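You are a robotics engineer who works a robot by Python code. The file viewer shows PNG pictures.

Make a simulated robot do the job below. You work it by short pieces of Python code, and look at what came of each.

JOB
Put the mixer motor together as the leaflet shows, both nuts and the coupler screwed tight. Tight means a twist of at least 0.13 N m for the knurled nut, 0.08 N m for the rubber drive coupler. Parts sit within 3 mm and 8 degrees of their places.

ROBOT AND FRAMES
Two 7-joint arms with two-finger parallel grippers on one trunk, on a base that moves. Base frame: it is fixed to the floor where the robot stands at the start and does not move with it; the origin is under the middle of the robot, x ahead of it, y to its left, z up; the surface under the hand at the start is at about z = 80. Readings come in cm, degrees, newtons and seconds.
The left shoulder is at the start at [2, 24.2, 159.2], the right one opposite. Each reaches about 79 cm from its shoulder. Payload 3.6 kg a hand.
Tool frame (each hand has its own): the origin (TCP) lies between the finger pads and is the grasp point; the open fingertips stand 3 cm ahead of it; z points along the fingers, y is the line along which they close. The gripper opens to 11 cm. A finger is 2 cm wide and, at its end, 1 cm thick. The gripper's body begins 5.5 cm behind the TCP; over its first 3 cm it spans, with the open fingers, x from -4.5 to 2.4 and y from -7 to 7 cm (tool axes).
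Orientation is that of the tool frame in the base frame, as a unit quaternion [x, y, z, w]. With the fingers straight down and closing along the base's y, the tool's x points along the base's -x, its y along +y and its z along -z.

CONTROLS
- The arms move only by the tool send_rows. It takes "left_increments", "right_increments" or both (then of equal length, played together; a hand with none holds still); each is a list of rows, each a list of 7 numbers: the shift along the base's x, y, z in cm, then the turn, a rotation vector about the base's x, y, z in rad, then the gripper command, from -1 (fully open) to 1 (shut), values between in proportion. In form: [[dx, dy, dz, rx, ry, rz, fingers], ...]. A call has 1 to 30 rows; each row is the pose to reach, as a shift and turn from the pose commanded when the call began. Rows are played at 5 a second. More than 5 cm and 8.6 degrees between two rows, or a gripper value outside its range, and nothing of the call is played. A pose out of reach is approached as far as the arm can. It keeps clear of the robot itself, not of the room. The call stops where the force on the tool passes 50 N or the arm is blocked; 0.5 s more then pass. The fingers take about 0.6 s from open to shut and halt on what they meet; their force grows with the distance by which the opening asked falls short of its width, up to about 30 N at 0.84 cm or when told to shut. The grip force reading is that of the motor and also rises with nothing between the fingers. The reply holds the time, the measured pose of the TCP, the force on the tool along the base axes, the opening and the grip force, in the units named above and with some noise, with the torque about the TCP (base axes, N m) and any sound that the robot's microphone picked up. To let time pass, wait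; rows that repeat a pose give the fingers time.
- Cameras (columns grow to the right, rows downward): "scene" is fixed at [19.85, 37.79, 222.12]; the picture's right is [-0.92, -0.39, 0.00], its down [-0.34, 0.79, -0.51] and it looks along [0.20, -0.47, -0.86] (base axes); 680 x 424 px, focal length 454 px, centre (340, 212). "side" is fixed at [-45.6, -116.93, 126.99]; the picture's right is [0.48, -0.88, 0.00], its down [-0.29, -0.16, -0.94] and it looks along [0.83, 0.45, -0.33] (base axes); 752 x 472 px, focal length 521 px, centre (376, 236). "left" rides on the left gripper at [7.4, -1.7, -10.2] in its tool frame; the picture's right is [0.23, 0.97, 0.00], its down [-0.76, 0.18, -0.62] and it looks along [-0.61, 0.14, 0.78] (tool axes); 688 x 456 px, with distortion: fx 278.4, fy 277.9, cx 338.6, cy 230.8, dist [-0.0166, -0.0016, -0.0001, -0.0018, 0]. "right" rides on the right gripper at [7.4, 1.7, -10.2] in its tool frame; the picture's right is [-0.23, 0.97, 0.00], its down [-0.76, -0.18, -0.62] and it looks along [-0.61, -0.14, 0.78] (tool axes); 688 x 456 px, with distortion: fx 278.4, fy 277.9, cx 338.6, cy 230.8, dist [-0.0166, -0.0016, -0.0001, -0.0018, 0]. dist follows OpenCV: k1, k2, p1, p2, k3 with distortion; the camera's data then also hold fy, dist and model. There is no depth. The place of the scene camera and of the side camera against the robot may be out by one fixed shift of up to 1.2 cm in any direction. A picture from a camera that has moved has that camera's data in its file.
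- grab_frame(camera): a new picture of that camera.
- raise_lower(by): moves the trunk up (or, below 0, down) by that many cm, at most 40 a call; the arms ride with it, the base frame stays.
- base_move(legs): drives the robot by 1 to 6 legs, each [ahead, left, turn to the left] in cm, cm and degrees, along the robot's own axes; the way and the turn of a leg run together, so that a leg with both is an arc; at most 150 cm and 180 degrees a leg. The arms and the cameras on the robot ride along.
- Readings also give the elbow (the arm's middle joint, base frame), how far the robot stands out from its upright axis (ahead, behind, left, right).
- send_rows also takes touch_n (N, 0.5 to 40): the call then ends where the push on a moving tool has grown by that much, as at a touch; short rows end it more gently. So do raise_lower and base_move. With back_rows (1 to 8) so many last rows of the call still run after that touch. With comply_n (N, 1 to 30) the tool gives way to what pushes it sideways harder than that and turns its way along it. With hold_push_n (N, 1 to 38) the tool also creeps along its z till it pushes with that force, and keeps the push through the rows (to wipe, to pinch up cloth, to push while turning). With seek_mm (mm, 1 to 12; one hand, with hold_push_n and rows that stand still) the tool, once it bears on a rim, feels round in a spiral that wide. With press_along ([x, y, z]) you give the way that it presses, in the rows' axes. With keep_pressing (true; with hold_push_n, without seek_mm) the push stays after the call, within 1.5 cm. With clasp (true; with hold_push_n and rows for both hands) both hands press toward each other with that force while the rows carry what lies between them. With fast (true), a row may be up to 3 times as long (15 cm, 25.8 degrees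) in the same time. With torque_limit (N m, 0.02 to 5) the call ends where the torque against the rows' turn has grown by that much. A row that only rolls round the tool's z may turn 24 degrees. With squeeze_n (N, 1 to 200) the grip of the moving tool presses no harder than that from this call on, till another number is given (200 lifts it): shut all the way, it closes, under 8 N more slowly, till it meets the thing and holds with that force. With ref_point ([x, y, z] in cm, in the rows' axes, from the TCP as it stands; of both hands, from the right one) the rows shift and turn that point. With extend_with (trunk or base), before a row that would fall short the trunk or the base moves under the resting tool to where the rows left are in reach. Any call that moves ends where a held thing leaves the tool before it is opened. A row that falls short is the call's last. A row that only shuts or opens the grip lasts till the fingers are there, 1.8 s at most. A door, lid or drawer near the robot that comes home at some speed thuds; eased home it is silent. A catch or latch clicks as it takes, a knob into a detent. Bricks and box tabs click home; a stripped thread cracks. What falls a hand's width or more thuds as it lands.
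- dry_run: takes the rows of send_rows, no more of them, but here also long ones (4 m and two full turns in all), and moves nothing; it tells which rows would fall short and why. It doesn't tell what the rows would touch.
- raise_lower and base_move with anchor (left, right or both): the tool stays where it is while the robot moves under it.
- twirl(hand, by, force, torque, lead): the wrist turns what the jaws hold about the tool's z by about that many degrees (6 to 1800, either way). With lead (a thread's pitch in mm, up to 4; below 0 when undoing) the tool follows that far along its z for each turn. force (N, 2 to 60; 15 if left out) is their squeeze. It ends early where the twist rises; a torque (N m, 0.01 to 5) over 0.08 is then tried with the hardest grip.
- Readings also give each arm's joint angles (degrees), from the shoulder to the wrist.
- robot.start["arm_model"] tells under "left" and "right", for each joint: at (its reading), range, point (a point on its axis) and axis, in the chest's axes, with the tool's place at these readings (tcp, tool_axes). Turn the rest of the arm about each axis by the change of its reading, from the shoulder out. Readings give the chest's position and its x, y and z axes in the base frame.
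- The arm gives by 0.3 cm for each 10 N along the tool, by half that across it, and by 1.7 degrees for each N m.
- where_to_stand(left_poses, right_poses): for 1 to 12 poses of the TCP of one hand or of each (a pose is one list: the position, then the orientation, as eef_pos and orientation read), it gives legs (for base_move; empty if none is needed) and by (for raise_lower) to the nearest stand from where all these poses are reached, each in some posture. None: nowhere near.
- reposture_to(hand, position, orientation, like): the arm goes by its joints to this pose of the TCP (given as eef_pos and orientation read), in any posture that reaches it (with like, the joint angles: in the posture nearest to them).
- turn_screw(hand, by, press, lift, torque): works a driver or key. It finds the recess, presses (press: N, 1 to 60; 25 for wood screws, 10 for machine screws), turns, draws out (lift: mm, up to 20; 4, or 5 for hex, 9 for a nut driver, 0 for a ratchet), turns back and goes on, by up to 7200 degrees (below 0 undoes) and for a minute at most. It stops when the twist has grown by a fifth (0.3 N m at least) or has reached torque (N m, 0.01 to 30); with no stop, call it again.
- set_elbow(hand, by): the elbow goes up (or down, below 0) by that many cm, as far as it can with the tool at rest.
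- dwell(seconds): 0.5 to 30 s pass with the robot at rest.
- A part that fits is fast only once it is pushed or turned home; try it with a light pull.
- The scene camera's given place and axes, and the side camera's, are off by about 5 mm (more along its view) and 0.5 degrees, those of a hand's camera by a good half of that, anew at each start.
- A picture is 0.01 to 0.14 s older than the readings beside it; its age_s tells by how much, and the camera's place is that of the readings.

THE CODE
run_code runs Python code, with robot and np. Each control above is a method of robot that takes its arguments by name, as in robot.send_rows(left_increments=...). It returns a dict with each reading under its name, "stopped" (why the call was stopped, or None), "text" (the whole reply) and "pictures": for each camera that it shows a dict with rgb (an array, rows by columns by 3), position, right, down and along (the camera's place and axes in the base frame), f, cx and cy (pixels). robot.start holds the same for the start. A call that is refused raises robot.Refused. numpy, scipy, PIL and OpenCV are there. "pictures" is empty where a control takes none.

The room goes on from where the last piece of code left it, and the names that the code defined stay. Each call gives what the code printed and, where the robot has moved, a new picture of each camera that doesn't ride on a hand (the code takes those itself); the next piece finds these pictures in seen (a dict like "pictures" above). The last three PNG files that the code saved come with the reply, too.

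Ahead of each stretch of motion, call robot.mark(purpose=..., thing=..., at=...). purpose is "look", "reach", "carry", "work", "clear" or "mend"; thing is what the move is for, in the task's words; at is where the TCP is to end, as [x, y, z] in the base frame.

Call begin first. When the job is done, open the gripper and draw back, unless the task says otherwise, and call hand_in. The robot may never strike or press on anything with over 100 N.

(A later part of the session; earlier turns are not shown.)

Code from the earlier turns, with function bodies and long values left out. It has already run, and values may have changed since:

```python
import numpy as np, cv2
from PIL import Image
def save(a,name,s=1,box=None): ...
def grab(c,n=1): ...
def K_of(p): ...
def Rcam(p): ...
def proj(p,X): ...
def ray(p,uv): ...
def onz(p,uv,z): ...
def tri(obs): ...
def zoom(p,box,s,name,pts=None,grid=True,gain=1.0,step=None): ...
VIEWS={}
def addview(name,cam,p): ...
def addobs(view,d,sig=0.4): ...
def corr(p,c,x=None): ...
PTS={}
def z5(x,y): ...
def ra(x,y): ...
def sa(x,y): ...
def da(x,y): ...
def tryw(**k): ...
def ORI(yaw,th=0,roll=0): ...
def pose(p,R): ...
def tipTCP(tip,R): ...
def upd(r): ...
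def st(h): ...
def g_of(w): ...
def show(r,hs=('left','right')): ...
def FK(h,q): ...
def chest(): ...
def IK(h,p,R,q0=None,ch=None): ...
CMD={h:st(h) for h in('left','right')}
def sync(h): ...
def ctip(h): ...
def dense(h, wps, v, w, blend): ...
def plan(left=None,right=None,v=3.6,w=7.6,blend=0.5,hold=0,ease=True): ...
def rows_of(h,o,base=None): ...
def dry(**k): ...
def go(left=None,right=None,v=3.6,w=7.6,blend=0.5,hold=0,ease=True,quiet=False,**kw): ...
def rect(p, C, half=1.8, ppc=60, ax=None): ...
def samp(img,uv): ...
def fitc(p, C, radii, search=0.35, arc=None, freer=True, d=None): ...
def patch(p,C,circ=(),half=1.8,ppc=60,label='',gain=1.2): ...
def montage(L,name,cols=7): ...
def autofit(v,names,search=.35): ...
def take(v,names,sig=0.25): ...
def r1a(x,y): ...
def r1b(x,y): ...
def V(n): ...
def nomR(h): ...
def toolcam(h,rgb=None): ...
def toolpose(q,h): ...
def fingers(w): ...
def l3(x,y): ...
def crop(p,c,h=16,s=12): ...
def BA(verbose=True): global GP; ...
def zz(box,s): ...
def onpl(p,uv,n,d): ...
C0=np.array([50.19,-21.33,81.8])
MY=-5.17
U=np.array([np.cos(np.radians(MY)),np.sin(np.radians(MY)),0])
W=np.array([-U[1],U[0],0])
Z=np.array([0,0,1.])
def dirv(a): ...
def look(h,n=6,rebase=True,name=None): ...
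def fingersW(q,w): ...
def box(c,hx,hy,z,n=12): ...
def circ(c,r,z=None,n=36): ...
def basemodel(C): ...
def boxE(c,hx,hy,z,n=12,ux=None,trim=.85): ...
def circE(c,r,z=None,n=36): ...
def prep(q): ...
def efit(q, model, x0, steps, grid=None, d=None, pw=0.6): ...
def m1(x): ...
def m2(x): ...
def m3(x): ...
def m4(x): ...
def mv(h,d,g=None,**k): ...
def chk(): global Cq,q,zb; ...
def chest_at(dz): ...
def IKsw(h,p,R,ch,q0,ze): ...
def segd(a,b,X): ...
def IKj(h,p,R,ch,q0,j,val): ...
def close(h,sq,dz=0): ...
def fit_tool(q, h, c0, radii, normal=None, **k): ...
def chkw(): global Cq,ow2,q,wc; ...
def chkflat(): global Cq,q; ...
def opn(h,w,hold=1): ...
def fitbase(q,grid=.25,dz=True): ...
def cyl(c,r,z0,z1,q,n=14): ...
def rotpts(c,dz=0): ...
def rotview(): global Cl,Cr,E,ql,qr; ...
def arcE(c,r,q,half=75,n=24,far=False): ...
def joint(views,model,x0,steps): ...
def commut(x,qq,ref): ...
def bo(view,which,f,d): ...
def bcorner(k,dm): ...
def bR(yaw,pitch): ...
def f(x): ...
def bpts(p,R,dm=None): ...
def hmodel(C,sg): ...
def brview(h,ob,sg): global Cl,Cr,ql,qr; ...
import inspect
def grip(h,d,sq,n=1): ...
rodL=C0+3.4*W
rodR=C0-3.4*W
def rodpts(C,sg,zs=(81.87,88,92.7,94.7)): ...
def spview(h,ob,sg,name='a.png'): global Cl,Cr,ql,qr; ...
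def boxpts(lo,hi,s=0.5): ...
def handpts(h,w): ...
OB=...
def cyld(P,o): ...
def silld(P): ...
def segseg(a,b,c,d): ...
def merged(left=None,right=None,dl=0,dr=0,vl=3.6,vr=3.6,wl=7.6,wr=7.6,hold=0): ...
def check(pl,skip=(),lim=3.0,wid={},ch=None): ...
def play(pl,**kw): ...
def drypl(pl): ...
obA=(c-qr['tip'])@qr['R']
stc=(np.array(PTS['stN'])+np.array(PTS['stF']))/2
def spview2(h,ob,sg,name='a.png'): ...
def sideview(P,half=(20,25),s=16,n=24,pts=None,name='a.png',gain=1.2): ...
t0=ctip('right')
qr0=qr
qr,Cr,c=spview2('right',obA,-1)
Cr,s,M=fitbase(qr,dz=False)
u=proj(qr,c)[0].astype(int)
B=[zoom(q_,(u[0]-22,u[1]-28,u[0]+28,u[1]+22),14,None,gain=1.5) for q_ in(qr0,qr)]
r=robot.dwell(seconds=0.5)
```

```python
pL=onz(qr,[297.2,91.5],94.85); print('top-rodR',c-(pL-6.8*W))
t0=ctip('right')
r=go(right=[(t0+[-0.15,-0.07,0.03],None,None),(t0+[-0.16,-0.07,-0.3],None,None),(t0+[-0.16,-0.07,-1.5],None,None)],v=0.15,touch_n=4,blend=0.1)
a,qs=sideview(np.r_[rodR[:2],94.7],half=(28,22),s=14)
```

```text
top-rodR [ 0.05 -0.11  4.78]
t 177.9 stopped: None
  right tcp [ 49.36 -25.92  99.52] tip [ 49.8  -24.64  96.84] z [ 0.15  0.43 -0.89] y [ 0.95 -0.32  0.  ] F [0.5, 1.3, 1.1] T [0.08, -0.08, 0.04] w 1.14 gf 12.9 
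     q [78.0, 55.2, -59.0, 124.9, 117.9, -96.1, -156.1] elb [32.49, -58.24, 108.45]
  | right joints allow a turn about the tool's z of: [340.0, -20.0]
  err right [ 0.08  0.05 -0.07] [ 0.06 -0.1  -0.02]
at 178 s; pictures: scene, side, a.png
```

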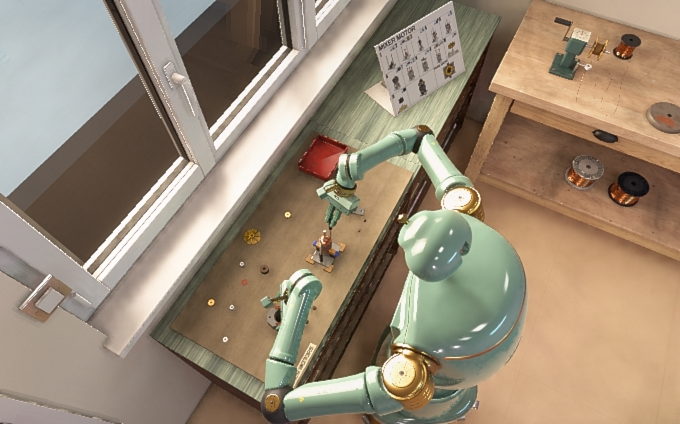

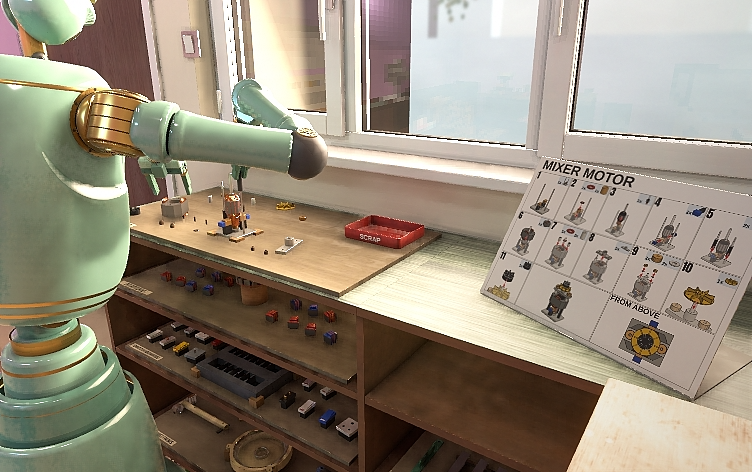

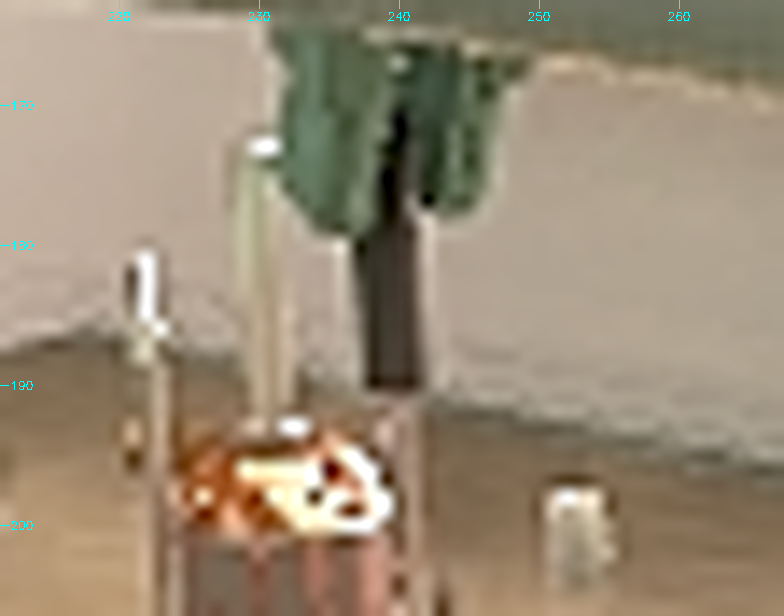

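```python
t0=ctip('right')
wr=[(t0+[0.04,0.06,-0.5],None,None),(np.r_[t0[:2]+[0.07,0.08],85.0],None,None)]
pl=merged(None,wr,vr=0.47); check(pl); drypl(pl)
r=play(pl,touch_n=8,comply_n=2)
qr=look('right',8); save(qr['rgb'],'a.png',2)
```

```text
28 rows; arm axes [29.8  0. ] hands [17.7 11. ] {('right', 'finger', 'shaft'): (1.94, 27), ('right', 'finger', 'rodR'): (0.21, 5), ('right', 'finger', 'core'): (0.29, 27), ('right', 'body', 'rodR'): (1.39, 27), ('right', 'cam', 'shaft'): (2.23, 27), ('right', 'upper', 'rodR'): (2.79, 27)} end q {'right': array([  60.,   54.,  -61.,  121.,   97.,  -83., -168.])}
every row is in reach
t 184.0 stopped: stopped in row 28 (right hand): the force on the tool changed by as much as was asked; the commanded pose now lies on the row's line, as far along as the tool got
  right tcp [ 49.36 -25.97  88.17] tip [ 49.8  -24.69  85.49] z [ 0.15  0.43 -0.89] y [ 0.95 -0.32  0.  ] F [0.0, 0.6, 2.4] T [0.02, 0.01, 0.0] w 1.14 gf 13.0 
     q [60.6, 54.1, -61.0, 121.8, 97.9, -84.2, -166.9] elb [30.18, -57.65, 102.59]
  | right joints allow a turn about the tool's z of: [340.0, 0.0]
  | stopped in row 28 (right hand): the force on the tool changed by as much as was asked; the commanded pose now lies on the row's line, as far along as the tool got
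  err right [0. 0. 0.] [0. 0. 0.]
right108 tip [ 49.78 -24.58  85.72] vs cmd [-0.02  0.11  0.22] [ 0.07  0.12 -0.06]
at 184 s; pictures: scene, side, a.png
```

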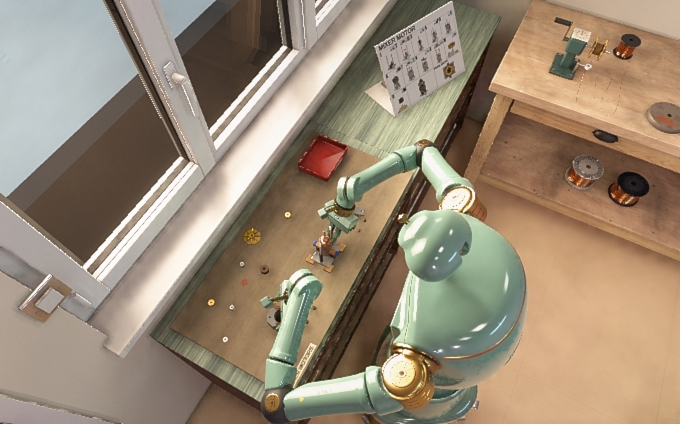

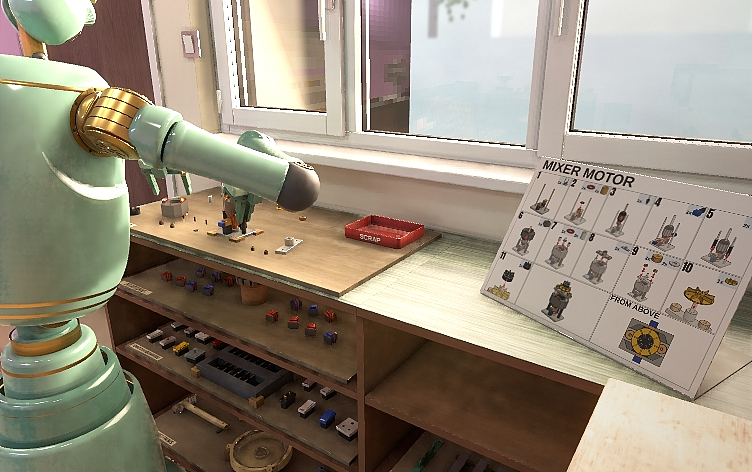

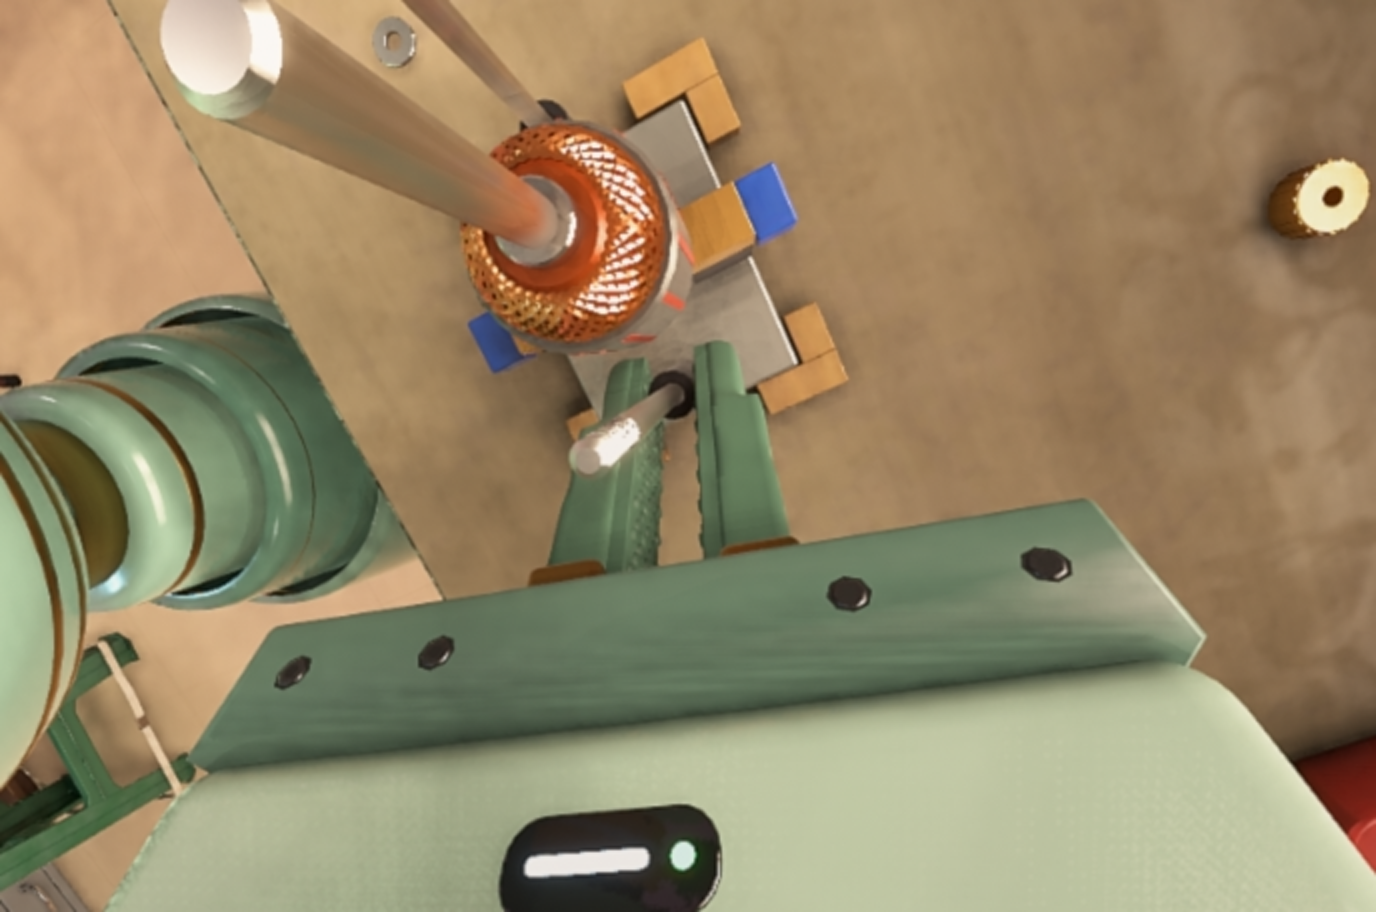

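```python
ql=look('left',14)
for uv in[(590,268),(668,223),(738,238),(783,301),(743,478),(682,508),(602,495),(559,445)]:
    p=onz(ql,np.array(uv)/2-.25,85.5); d=p-stc; print(uv,(d@dirv(29.4)).round(2),(d@dirv(119.4)).round(2))
hN,rN,_=fitc(ql,PTS['stN'],[0.3]); hF,rF,_=fitc(ql,PTS['stF'],[0.3]); cb,rb,_=fitc(ql,(hN+hF)/2,[2.12]); print(hN,rN,hF,rF,cb,rb,np.linalg.norm(hF-hN),np.degrees(np.arctan2(*(hF-hN)[[1,0]])))
montage([patch(ql,cb,[(hN,rN),(hF,rF),(cb,rb)],half=5.5,ppc=80)],'a.png')
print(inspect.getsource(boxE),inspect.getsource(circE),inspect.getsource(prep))
```

```text
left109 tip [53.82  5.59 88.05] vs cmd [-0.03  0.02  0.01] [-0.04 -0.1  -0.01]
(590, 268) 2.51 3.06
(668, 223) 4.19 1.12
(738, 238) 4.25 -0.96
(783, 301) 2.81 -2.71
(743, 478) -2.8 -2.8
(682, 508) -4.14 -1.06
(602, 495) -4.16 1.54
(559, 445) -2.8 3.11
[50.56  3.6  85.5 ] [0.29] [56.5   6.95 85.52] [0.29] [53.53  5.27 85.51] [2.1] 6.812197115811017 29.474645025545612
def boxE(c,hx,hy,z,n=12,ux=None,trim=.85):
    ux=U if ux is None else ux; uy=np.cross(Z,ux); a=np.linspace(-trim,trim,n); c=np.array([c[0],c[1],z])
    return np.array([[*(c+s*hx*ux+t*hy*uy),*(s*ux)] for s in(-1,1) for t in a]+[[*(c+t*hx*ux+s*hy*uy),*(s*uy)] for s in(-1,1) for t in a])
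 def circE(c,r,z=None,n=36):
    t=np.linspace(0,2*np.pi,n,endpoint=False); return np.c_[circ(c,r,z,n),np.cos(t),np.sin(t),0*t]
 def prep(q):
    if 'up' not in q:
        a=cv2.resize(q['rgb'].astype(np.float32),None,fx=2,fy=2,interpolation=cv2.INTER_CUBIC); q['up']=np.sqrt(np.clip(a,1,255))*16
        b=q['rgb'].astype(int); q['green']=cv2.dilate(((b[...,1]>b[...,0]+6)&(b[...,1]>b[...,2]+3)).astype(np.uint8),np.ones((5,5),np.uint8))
at 184 s; pictures: a.png
```

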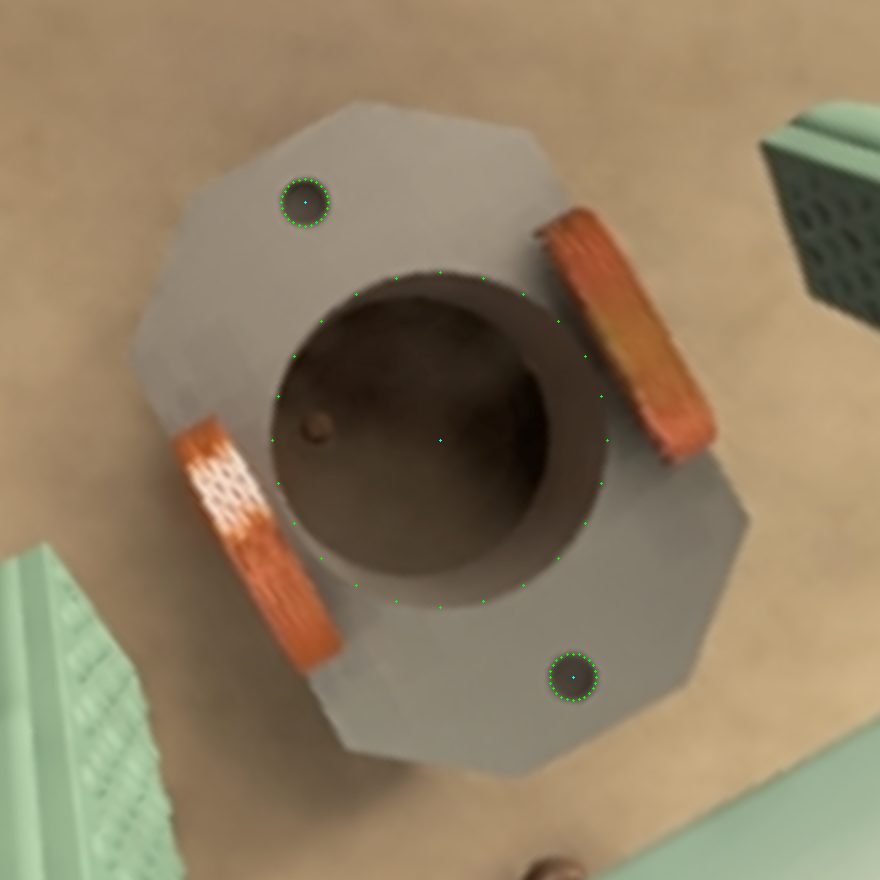

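```python
PTS['stN']=hN; PTS['stF']=hF; stc=(hN+hF)/2; OB['stator']=(stc[:2],4.3,86.6)
def simview(h,tip,R,P,img):
    t=toolcam(h,img); X=(np.asarray(P)-tipTCP(tip,R))@R; uv=proj(t,X); a=np.ascontiguousarray(img.copy())
    for u in uv: cv2.circle(a,(int(u[0]),int(u[1])),1,(255,0,0),-1)
    return a, tipTCP(tip,R)+R@t['position']
OCT=np.array([(2.8,2.95),(4.2,1.2),(4.2,-1.2),(2.8,-2.95),(-2.8,-2.95),(-4.2,-1.2),(-4.2,1.2),(-2.8,2.95)])
def octp(z,C=C0):
    o=[]
    for a,b in zip(OCT,np.roll(OCT,-1,0)):
        for t in np.linspace(0,1,6): p=a+t*(b-a); o.append(np.r_[(C+p[0]*W+p[1]*U)[:2],z])
    return np.array(o)
P=np.r_[octp(95.3),octp(98.9),[np.r_[r_[:2],z] for r_ in(rodL,rodR) for z in np.arange(87,94.8,.3)],[np.r_[C0[:2],z] for z in np.arange(92,97.5,.3)]]
A=[]
for tip,R in(((54,-33,97),ORI(175,22)),((55,-33,96),ORI(175,32)),((55,-34,97),ORI(160,30)),((57,-33,98),ORI(185,25))):
    a,cp=simview('right',np.array(tip,float),R,P,qr['rgb']); A.append(a); print(cp,np.linalg.norm(cp-np.r_[C0[:2],95]),IK('right',tipTCP(np.array(tip,float),R),R))
montage(A,'a.png',2)
```

```text
[ 65.78 -35.84 106.45] 24.175701207578573 (array([ 113.58,   38.73, -105.23,   83.22,  159.94, -123.08,  -89.06]), np.float64(0.0021168728886218693), array([ 39.16, -51.11, 119.69]))
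[ 68.23 -35.97 103.22] 24.642264855906266 (array([ 103.31,   35.55,  -95.99,   74.05,  163.  , -134.4 ,  -84.35]), np.float64(2.7814020438113753), array([ 40.61, -49.57, 115.56]))
[ 66.77 -40.2  104.69] 26.92012640728358 (array([ 101.39,   40.77,  -89.57,   76.12,  163.  , -133.1 ,  -71.79]), np.float64(1.8581447917740703), array([ 39.09, -51.95, 114.95]))
[ 69.57 -33.71 106.81] 25.847428029871402 (array([ 109.39,   32.  ,  -99.84,   71.15,  163.  , -136.2 ,  -93.68]), np.float64(1.104250565548966), array([ 41.28, -47.88, 118.37]))
at 184 s; pictures: a.png
```

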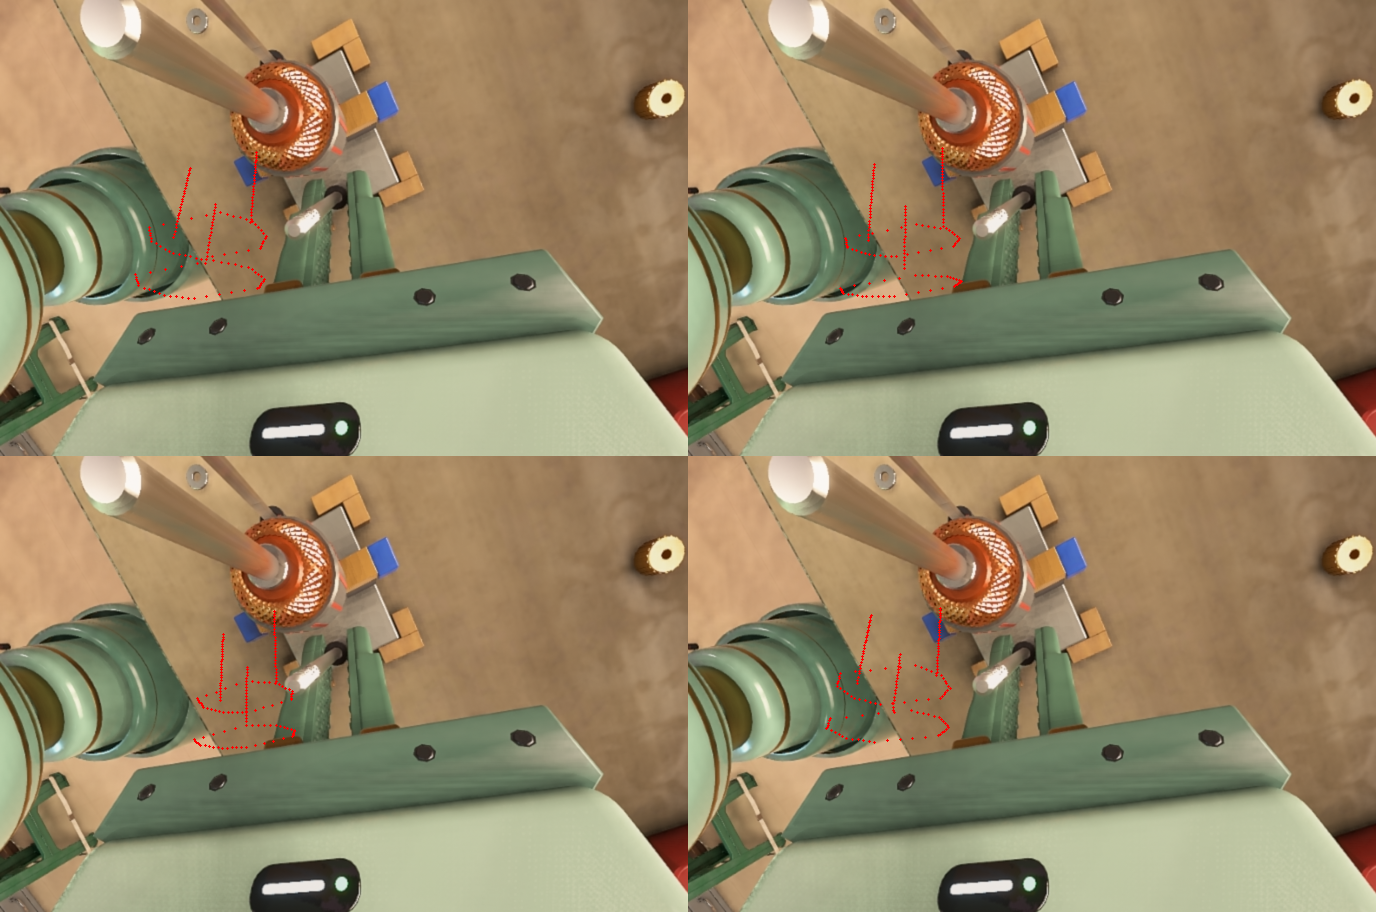

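```python
t0=ctip('right'); Rn=CMD['right'][1]
tv=np.array([53.3,-32.8,97.]); RV=ORI(175,19)
robot.mark(purpose='clear', thing='long black spacer', at=list(tipTCP(tv,RV)))
opn('right',2.2)
wr=[(t0-7*Rn[:,2],None,None),(np.array([50.5,-31.5,95.5]),ORI(225,-14),None),(tv,RV,None)]
RSt=ORI(-150.5,-25)
tg=stc-0.45*dirv(-150.5); tg[2]=83.45
pl=merged([(tg+[0,0,2.5],RSt,None),(tg,RSt,None)],wr,vl=1.0,vr=3.0,dl=4); check(pl,skip=('stator',)); drypl(pl)
robot.mark(purpose='reach', thing='stator', at=list(tipTCP(tg,RSt)))
r=play(pl)
ql=look('left',12); qr=look('right',16)
def fitstator(q,c0,yaw):
    hN,rN,s1=fitc(q,c0-3.4*dirv(yaw),[0.29],search=.25); hF,rF,s2=fitc(q,c0+3.4*dirv(yaw),[0.29],search=.25); cb,rb,s3=fitc(q,(hN+hF)/2,[2.1],search=.12)
    yw=np.degrees(np.arctan2(*(hF-hN)[[1,0]])); print('holes',hN,hF,rN,rF,'bore',cb,rb,'dist',np.linalg.norm(hF-hN).round(3),'yaw',yw.round(2),np.round([s1,s2,s3],1))
    return hN,hF,cb,patch(q,cb,[(hN,rN),(hF,rF),(cb,rb)],half=5.5,ppc=60)
hN,hF,cb,a=fitstator(ql,stc,29.5); print(((hN+hF)/2-ql['tip'])@ql['R'])
montage([a],'a.png'); save(qr['rgb'],'b.png',2)
```

```text
16 rows; arm axes [32.1  0. ] hands [18.6  0. ] {('right', 'finger', 'shaft'): (2.3, 0), ('right', 'finger', 'rodR'): (0.73, 0), ('right', 'finger', 'core'): (0.65, 0), ('right', 'body', 'rodR'): (1.74, 0)} end q {'left': array([  71.,   32.,  -78.,  116.,   89., -131.,  -28.]), 'right': array([ 107.,   42.,  -94.,   89.,  156., -128.,  -81.])}
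every row is in reach
t 188.4 stopped: None
  left tcp [52.89  4.69 86.19] tip [53.99  5.31 83.47] z [ 0.37  0.21 -0.91] y [ 0.49 -0.87  0.  ] F [-0.3, 0.0, 0.0] T [-0.02, 0.04, 0.0] w 8.31 gf 0.0 
     q [71.0, 31.9, -77.9, 115.9, 88.9, -131.0, -27.8] elb [38.02, 28.91, 101.14]
  right tcp [ 54.28 -32.83  99.6 ] tip [ 53.31 -32.75  96.76] z [-0.32  0.03 -0.95] y [-0.09 -1.    0.  ] F [0.2, 1.0, 1.3] T [-0.01, -0.01, 0.02] w 2.18 gf 0.0 
     q [106.3, 41.9, -93.0, 89.1, 155.4, -128.3, -80.2] elb [38.66, -52.55, 116.99]
  | left joints allow a turn about the tool's z of: [140.0, -200.0]
  | right joints allow a turn about the tool's z of: [280.0, -110.0]
  err left [ 0.07 -0.18  0.02] [-0.1   0.03 -0.22]
  err right [ 0.01  0.06 -0.24] [-0.    0.02  0.12]
left110 tip [53.97  5.45 83.46] vs cmd [ 0.05 -0.05  0.01] [ 0.01 -0.16 -0.22]
right111 tip [ 53.36 -32.77  96.95] vs cmd [ 0.06  0.03 -0.05] [-0.17 -0.05  0.02]
holes [50.59  3.6  85.51] [56.53  6.95 85.51] [0.3] [0.29] bore [53.56  5.26 85.51] [2.11] dist 6.819 yaw 29.4 [10.  17.6  9.5]
[ 0.46 -0.05 -2.04]
at 188 s; pictures: scene, side, a.png, b.png
```

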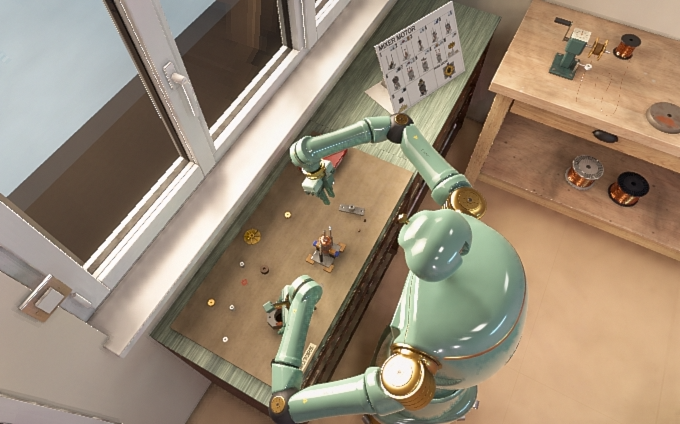

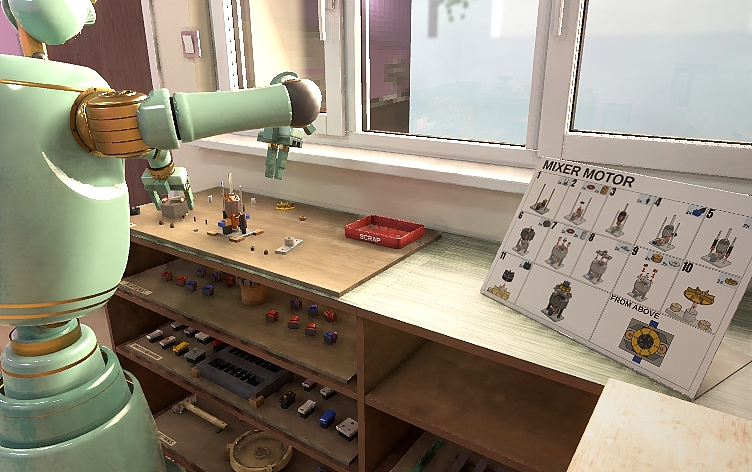

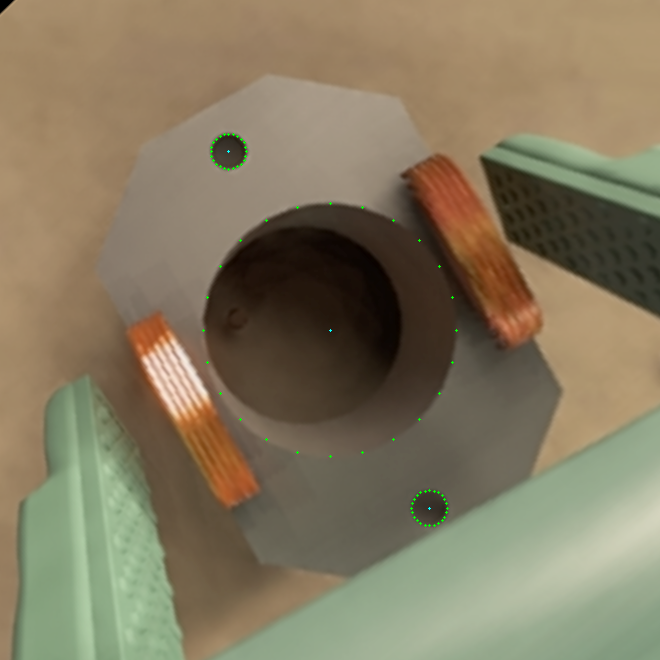

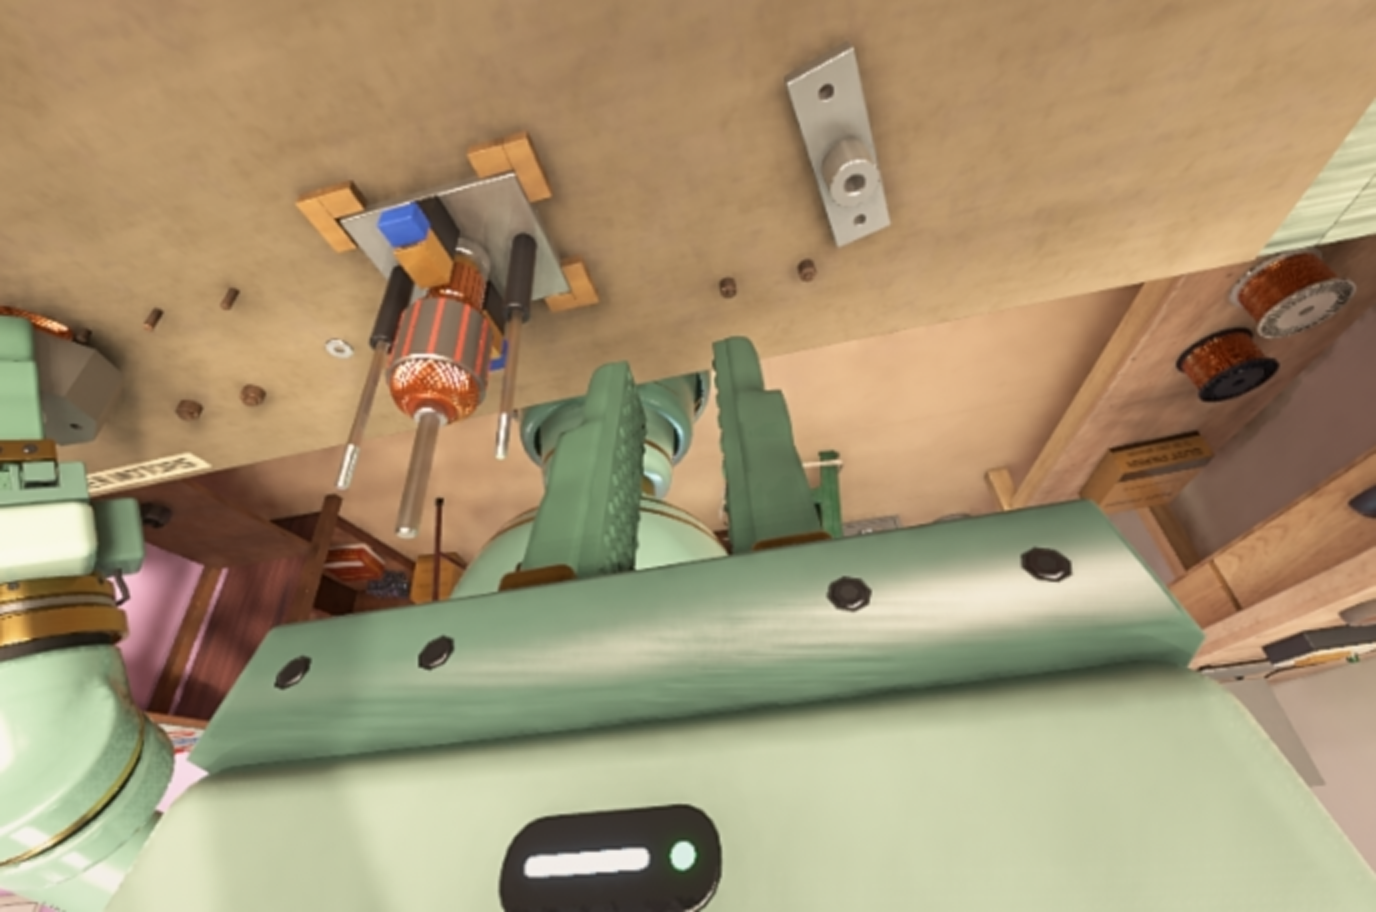

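```python
qrRef=qr
r=close('left',40)
ql=look('left',14)
hN,hF,cb,a=fitstator(ql,stc,29.5); obT=((hN+hF)/2-ql['tip'])@ql['R']; axT=((hF-hN)/np.linalg.norm(hF-hN))@ql['R']; upT=Z@ql['R']; print(obT,axT,upT)
qlSt=ql
montage([a],'a.png')
RM=ORI(-275.17,-25)
tH=np.r_[C0[:2]+[-0.2,0],98.4+4.35]-RM@obT; print(tH)
t0=ctip('left')
wl=[(t0+[0,0,5],None,None),(np.array([53.5,0,97.5]),ORI(-185,-25),None),(np.array([51.5,-10,101.3]),ORI(-240,-25),None),(tH+[0,1.5,0.2],ORI(-273,-25),None),(tH,RM,None)]
pl=merged(wl,None,vl=3.0,wl=7); check(pl,skip=('stator',),wid={'left':5.9}); drypl(pl)
for i,(p,R,g) in enumerate(pl['left']):
    b=p+3*R[:,2]+R@obT-4.35*Z; print(i,b.round(1),[round(float(cyld(b[None]+4.4*np.array([dirv(a) for a in range(0,360,10)]),OB[k])),1) for k in('shaft','rodL','rodR')],end=' | ')
```

```text
t 189.2 stopped: None
  left tcp [52.92  4.7  86.22] tip [54.02  5.32 83.5 ] z [ 0.37  0.21 -0.91] y [ 0.49 -0.87  0.  ] F [0.4, 1.6, 2.6] T [0.0, -0.03, 0.01] w 5.8 gf 29.8 
     q [71.0, 31.9, -77.9, 115.9, 89.0, -131.0, -27.7] elb [38.02, 28.91, 101.14]
  | left joints allow a turn about the tool's z of: [140.0, -200.0]
left112 tip [54.    5.46 83.48] vs cmd [0.02 0.02 0.02] [-0.   -0.08 -0.12]
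holes [50.6   3.54 85.51] [56.55  6.89 85.51] [0.29] [0.29] bore [53.57  5.21 85.51] [2.11] dist 6.819 yaw 29.37 [10.8 17.1  9.9]
[ 0.42  0.01 -2.04] [ 0.91 -0.    0.42] [ 0.42  0.   -0.91]
[ 49.96 -21.82 100.72]
22 rows; arm axes [16.5 21. ] hands [ 3.7 21. ] {} end q {'left': array([  74.,   -8.,  -45.,   90.,  117., -140., -144.])}
every row is in reach
0 [53.6  5.2 81.9] [22.0, 18.7, 25.5] | 1 [53.6  5.2 84.1] [21.9, 18.7, 25.5] | 2 [53.5  4.8 86.6] [21.5, 18.3, 25.1] | 3 [53.4  3.8 88.5] [20.6, 17.3, 24.1] | 4 [53.3  2.8 90.3] [19.5, 16.3, 23.1] | 5 [53.2  1.8 92.1] [18.5, 15.3, 22.1] | 6 [53.1  0.7 93.9] [17.5, 14.2, 21.0] | 7 [52.9 -0.4 95.2] [16.4, 13.1, 19.9] | 8 [52.7 -1.5 95.8] [15.2, 11.9, 18.7] | 9 [52.5 -2.7 96.3] [13.9, 10.8, 17.6] | 10 [52.2 -3.9 96.8] [12.7, 9.7, 16.4] | 11 [52.  -5.1 97.2] [11.5, 8.6, 15.3] | 12 [51.8 -6.3 97.7] [10.3, 7.6, 14.1] | 13 [51.6 -7.5 98.2] [9.1, 6.7, 13.1] | 14 [51.4 -8.8 98.6] [7.9, 6.0, 12.0] | 15 [ 51.2 -10.3  98.9] [6.4, 5.1, 10.6] | 16 [ 50.9 -12.4  98.9] [4.4, 4.1, 8.7] | 17 [ 50.6 -14.5  98.8] [2.4, 4.0, 6.8] | 18 [ 50.4 -16.7  98.7] [1.1, 4.8, 5.2] | 19 [ 50.1 -18.8  98.6] [1.8, 4.9, 4.0] | 20 [ 50.  -20.7  98.5] [3.4, 3.9, 3.6] | 21 [ 50.  -21.3  98.4] [3.9, 3.6, 3.6] |
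at 189 s; pictures: scene, side, a.png
```

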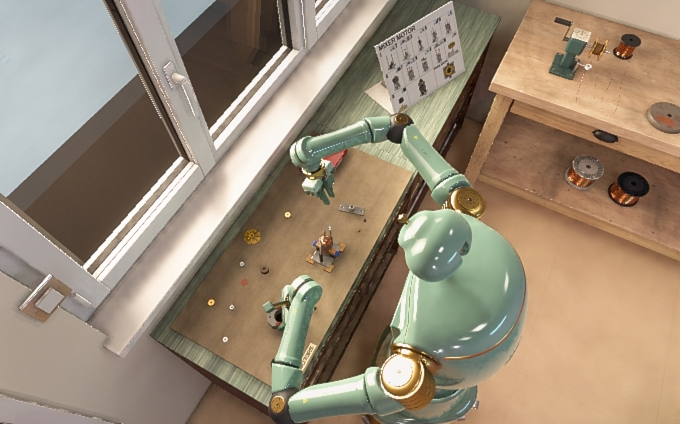

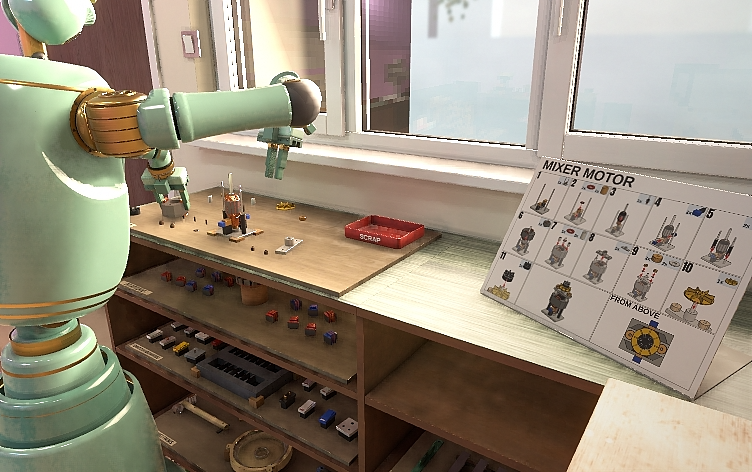

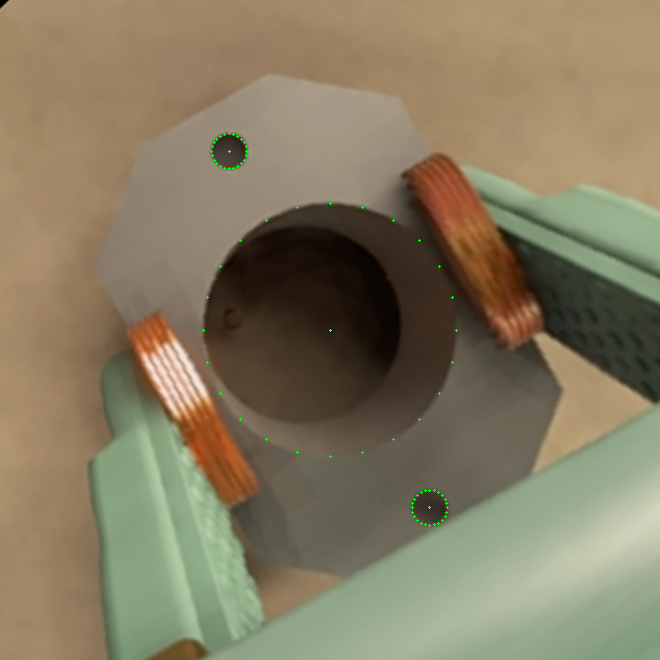

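```python
robot.mark(purpose='carry', thing='stator', at=list(tipTCP(tH,RM)))
r=play(pl); del OB['stator']
ql=look('left',14); qr=look('right',16)
save(ql['rgb'],'a.png',2); save(qr['rgb'],'b.png',2)
```

```text
t 194.1 stopped: None
  left tcp [ 50.16 -20.64 103.35] tip [ 50.06 -21.89 100.63] z [-0.03 -0.42 -0.91] y [-1.    0.09 -0.  ] F [-0.4, 0.3, -5.0] T [0.04, -0.02, -0.03] w 5.8 gf 30.3 
     q [74.2, -7.4, -46.4, 90.4, 116.6, -138.3, -144.7] elb [41.89, 8.45, 103.08]
  | left joints allow a turn about the tool's z of: [40.0, -360.0]
  err left [ 0.09 -0.09 -0.09] [ 0.22 -0.23  0.07]
left113 tip [ 49.99 -21.74 100.6 ] vs cmd [ 0.04  0.08 -0.12] [ 0.1  -0.22 -0.02]
right114 tip [ 53.41 -32.67  96.77] vs cmd [ 0.05  0.1  -0.18] [ 0.03 -0.12  0.2 ]
at 194 s; pictures: scene, side, a.png, b.png
```

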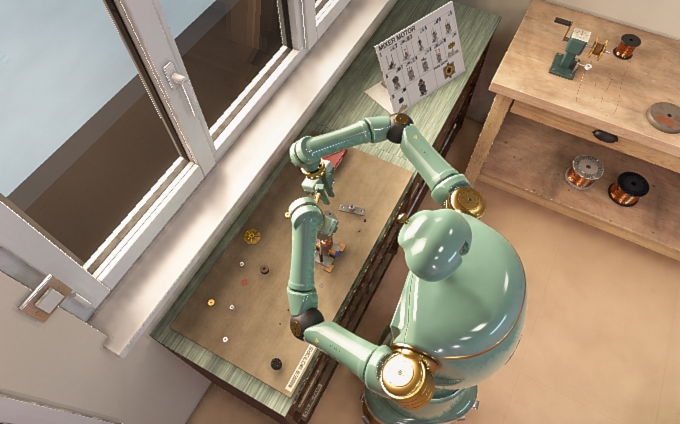

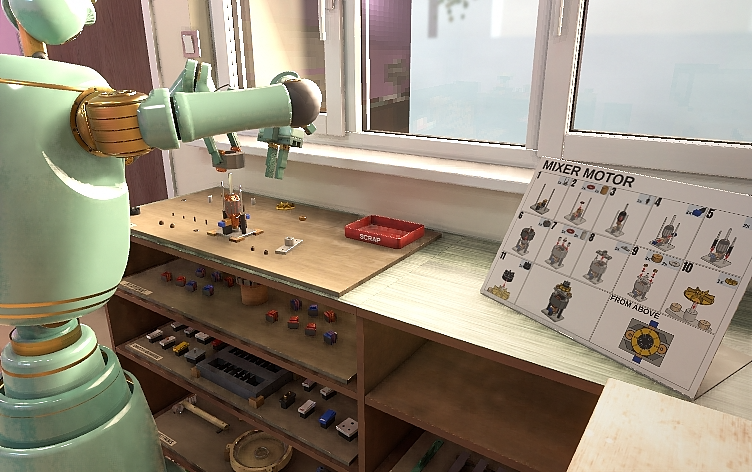

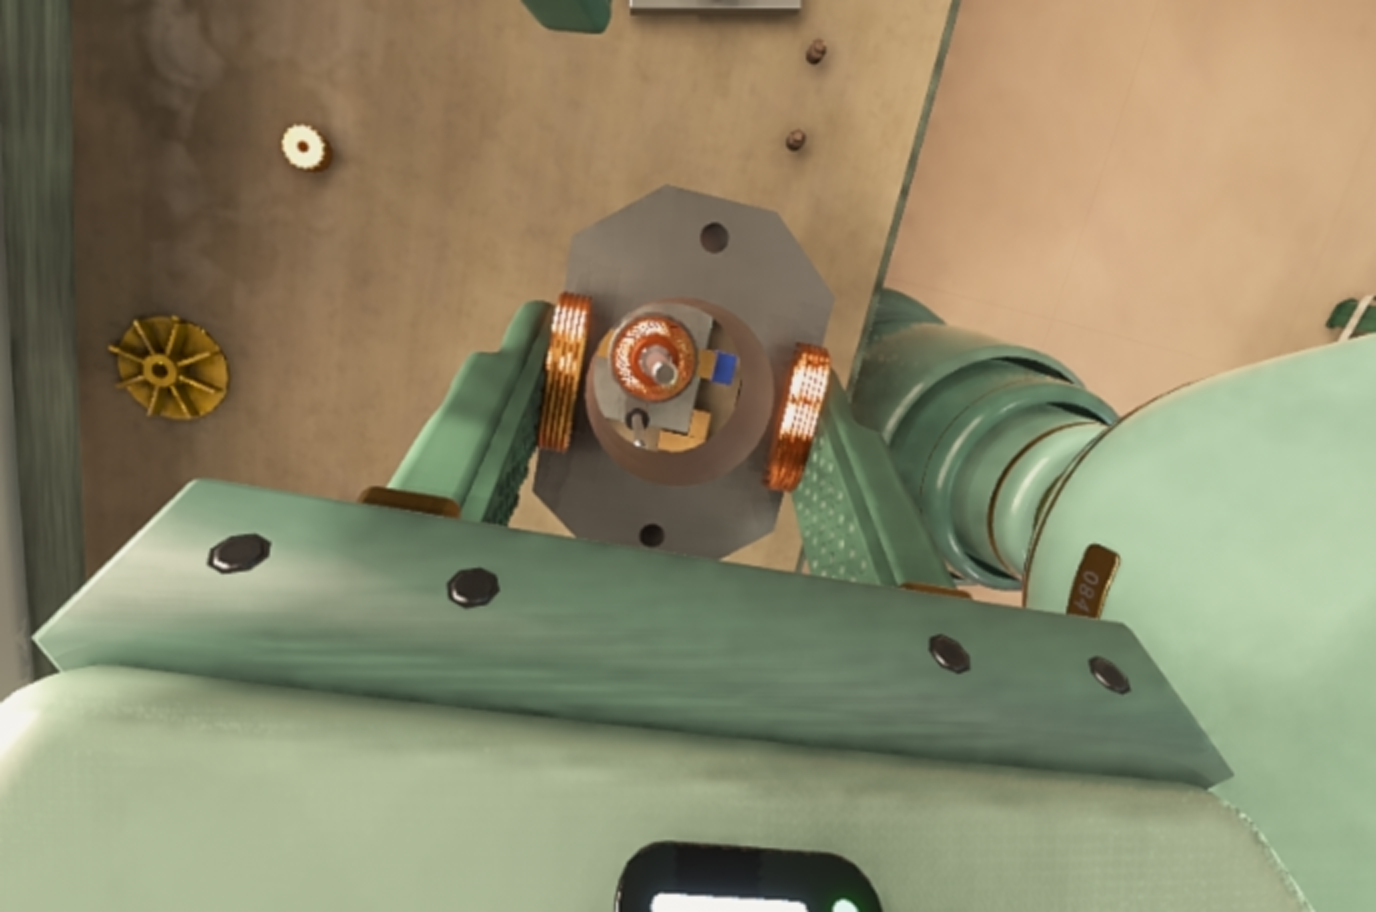

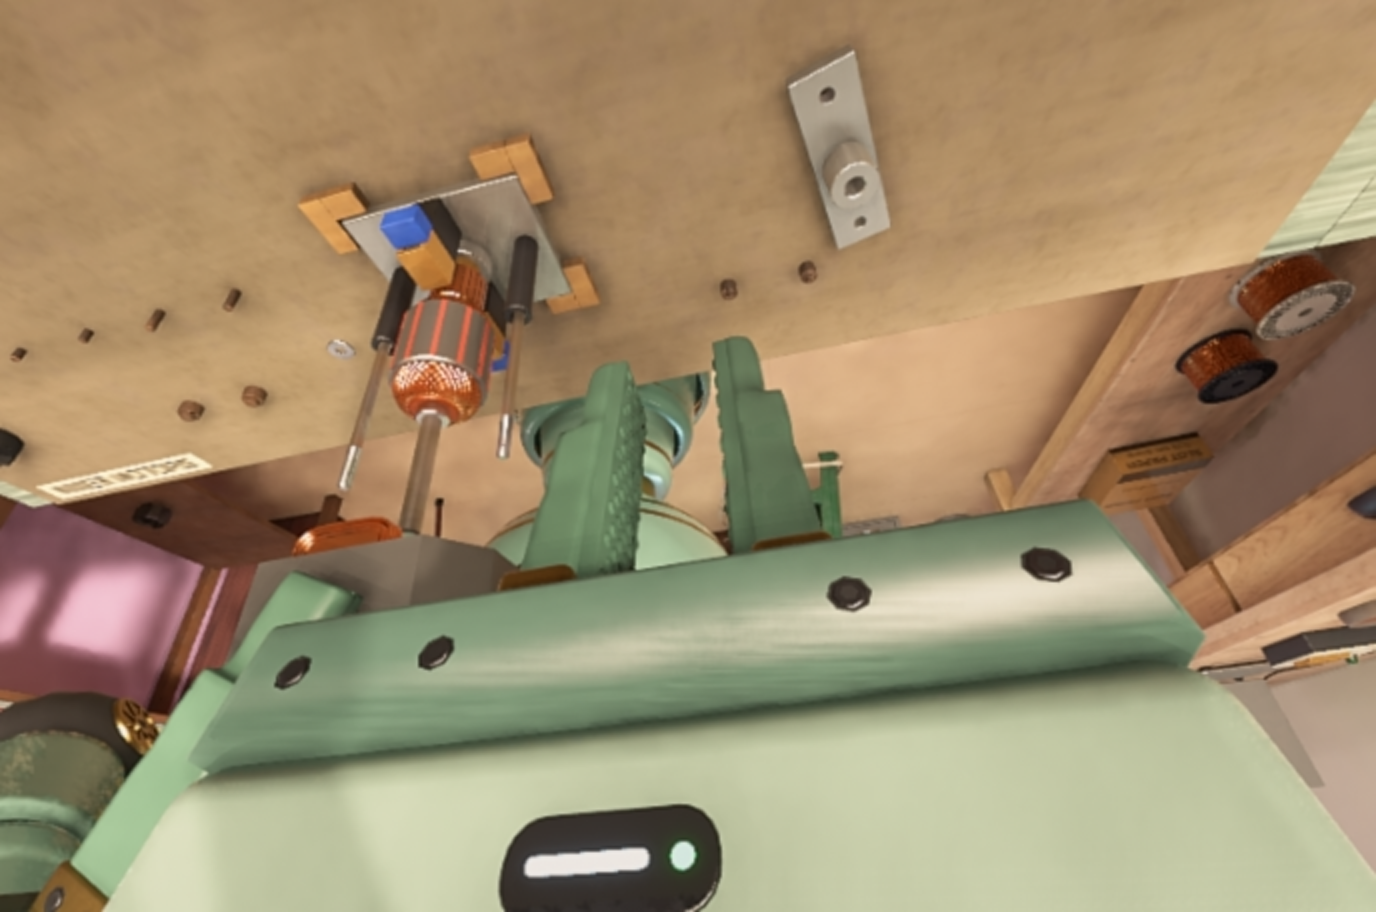

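```python
cT=ql['tip']+ql['R']@obT; print('pred',cT,ql['R']@axT,ql['R']@upT)
hN,hF,cb,a=fitstator(ql,cT,MY+90+180)
print('in hand now',((hN+hF)/2-ql['tip'])@ql['R'])
z1=zoom(ql,(290,140,390,240),9,None,gain=1.2,pts=proj(ql,np.r_[rodpts(C0,1),[np.r_[C0[:2],97.45]]]))
Image.fromarray(z1).save('a.png')
addview('sideA','side',grab('side',24)); qs=V('sideA')
z2=zoom(qs,(500,215,620,300),10,'b.png',grid=False,gain=1.3)
z3=zoom(qs,(200,135,270,200),12,'c.png',gain=1.5)
print([k for k in VIEWS])
```

```text
pred [ 50.02 -21.26 102.63] [-0.09 -1.   -0.  ] [-0.01 -0.    1.  ]
holes [ 50.32 -17.86 102.63] [ 49.71 -24.65 102.63] [0.29] [0.3] bore [ 50.02 -21.25 102.63] [2.12] dist 6.818 yaw -95.14 [13.5 12.9  7.7]
in hand now [ 0.41  0.01 -2.05]
['scene0', 'side0', 'left0', 'right0', 'left1', 'right1', 'left2', 'right2', 'left3', 'right3', 'right11', 'right12', 'right13', 'right14', 'right15', 'right16', 'right17', 'right18', 'right19', 'right20', 'right21', 'right22', 'right23', 'right24', 'left25', 'left26', 'right27', 'right28', 'right29', 'right30', 'right31', 'right32', 'right33', 'right34', 'right35', 'right36', 'left37', 'left38', 'right39', 'left40', 'left41', 'left42', 'right43', 'left44', 'right45', 'left46', 'right47', 'left48', 'right49', 'left50', 'right51', 'left52', 'left53', 'right54', 'left55', 'right56', 'left57', 'right58', 'left59', 'right60', 'left61', 'right62', 'left63', 'right64', 'left65', 'right66', 'left67', 'right68', 'left69', 'right70', 'right71', 'left72', 'right73', 'left74', 'right75', 'left76', 'right77', 'left78', 'right79', 'left80', 'right81', 'left82', 'right83', 'left84', 'right85', 'left86', 'right87', 'left88', 'left89', 'right90', 'left91', 'left92', 'right93', 'left94', 'right95', 'left96', 'right97', 'left98', 'right99', 'left100', 'right101',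 'right102', 'left103', 'right104', 'sideA', 'right105', 'left106', 'right107', 'right108', 'left109', 'left110', 'right111', 'left112', 'left113', 'right114']
at 194 s; pictures: a.png, b.png, c.png
```

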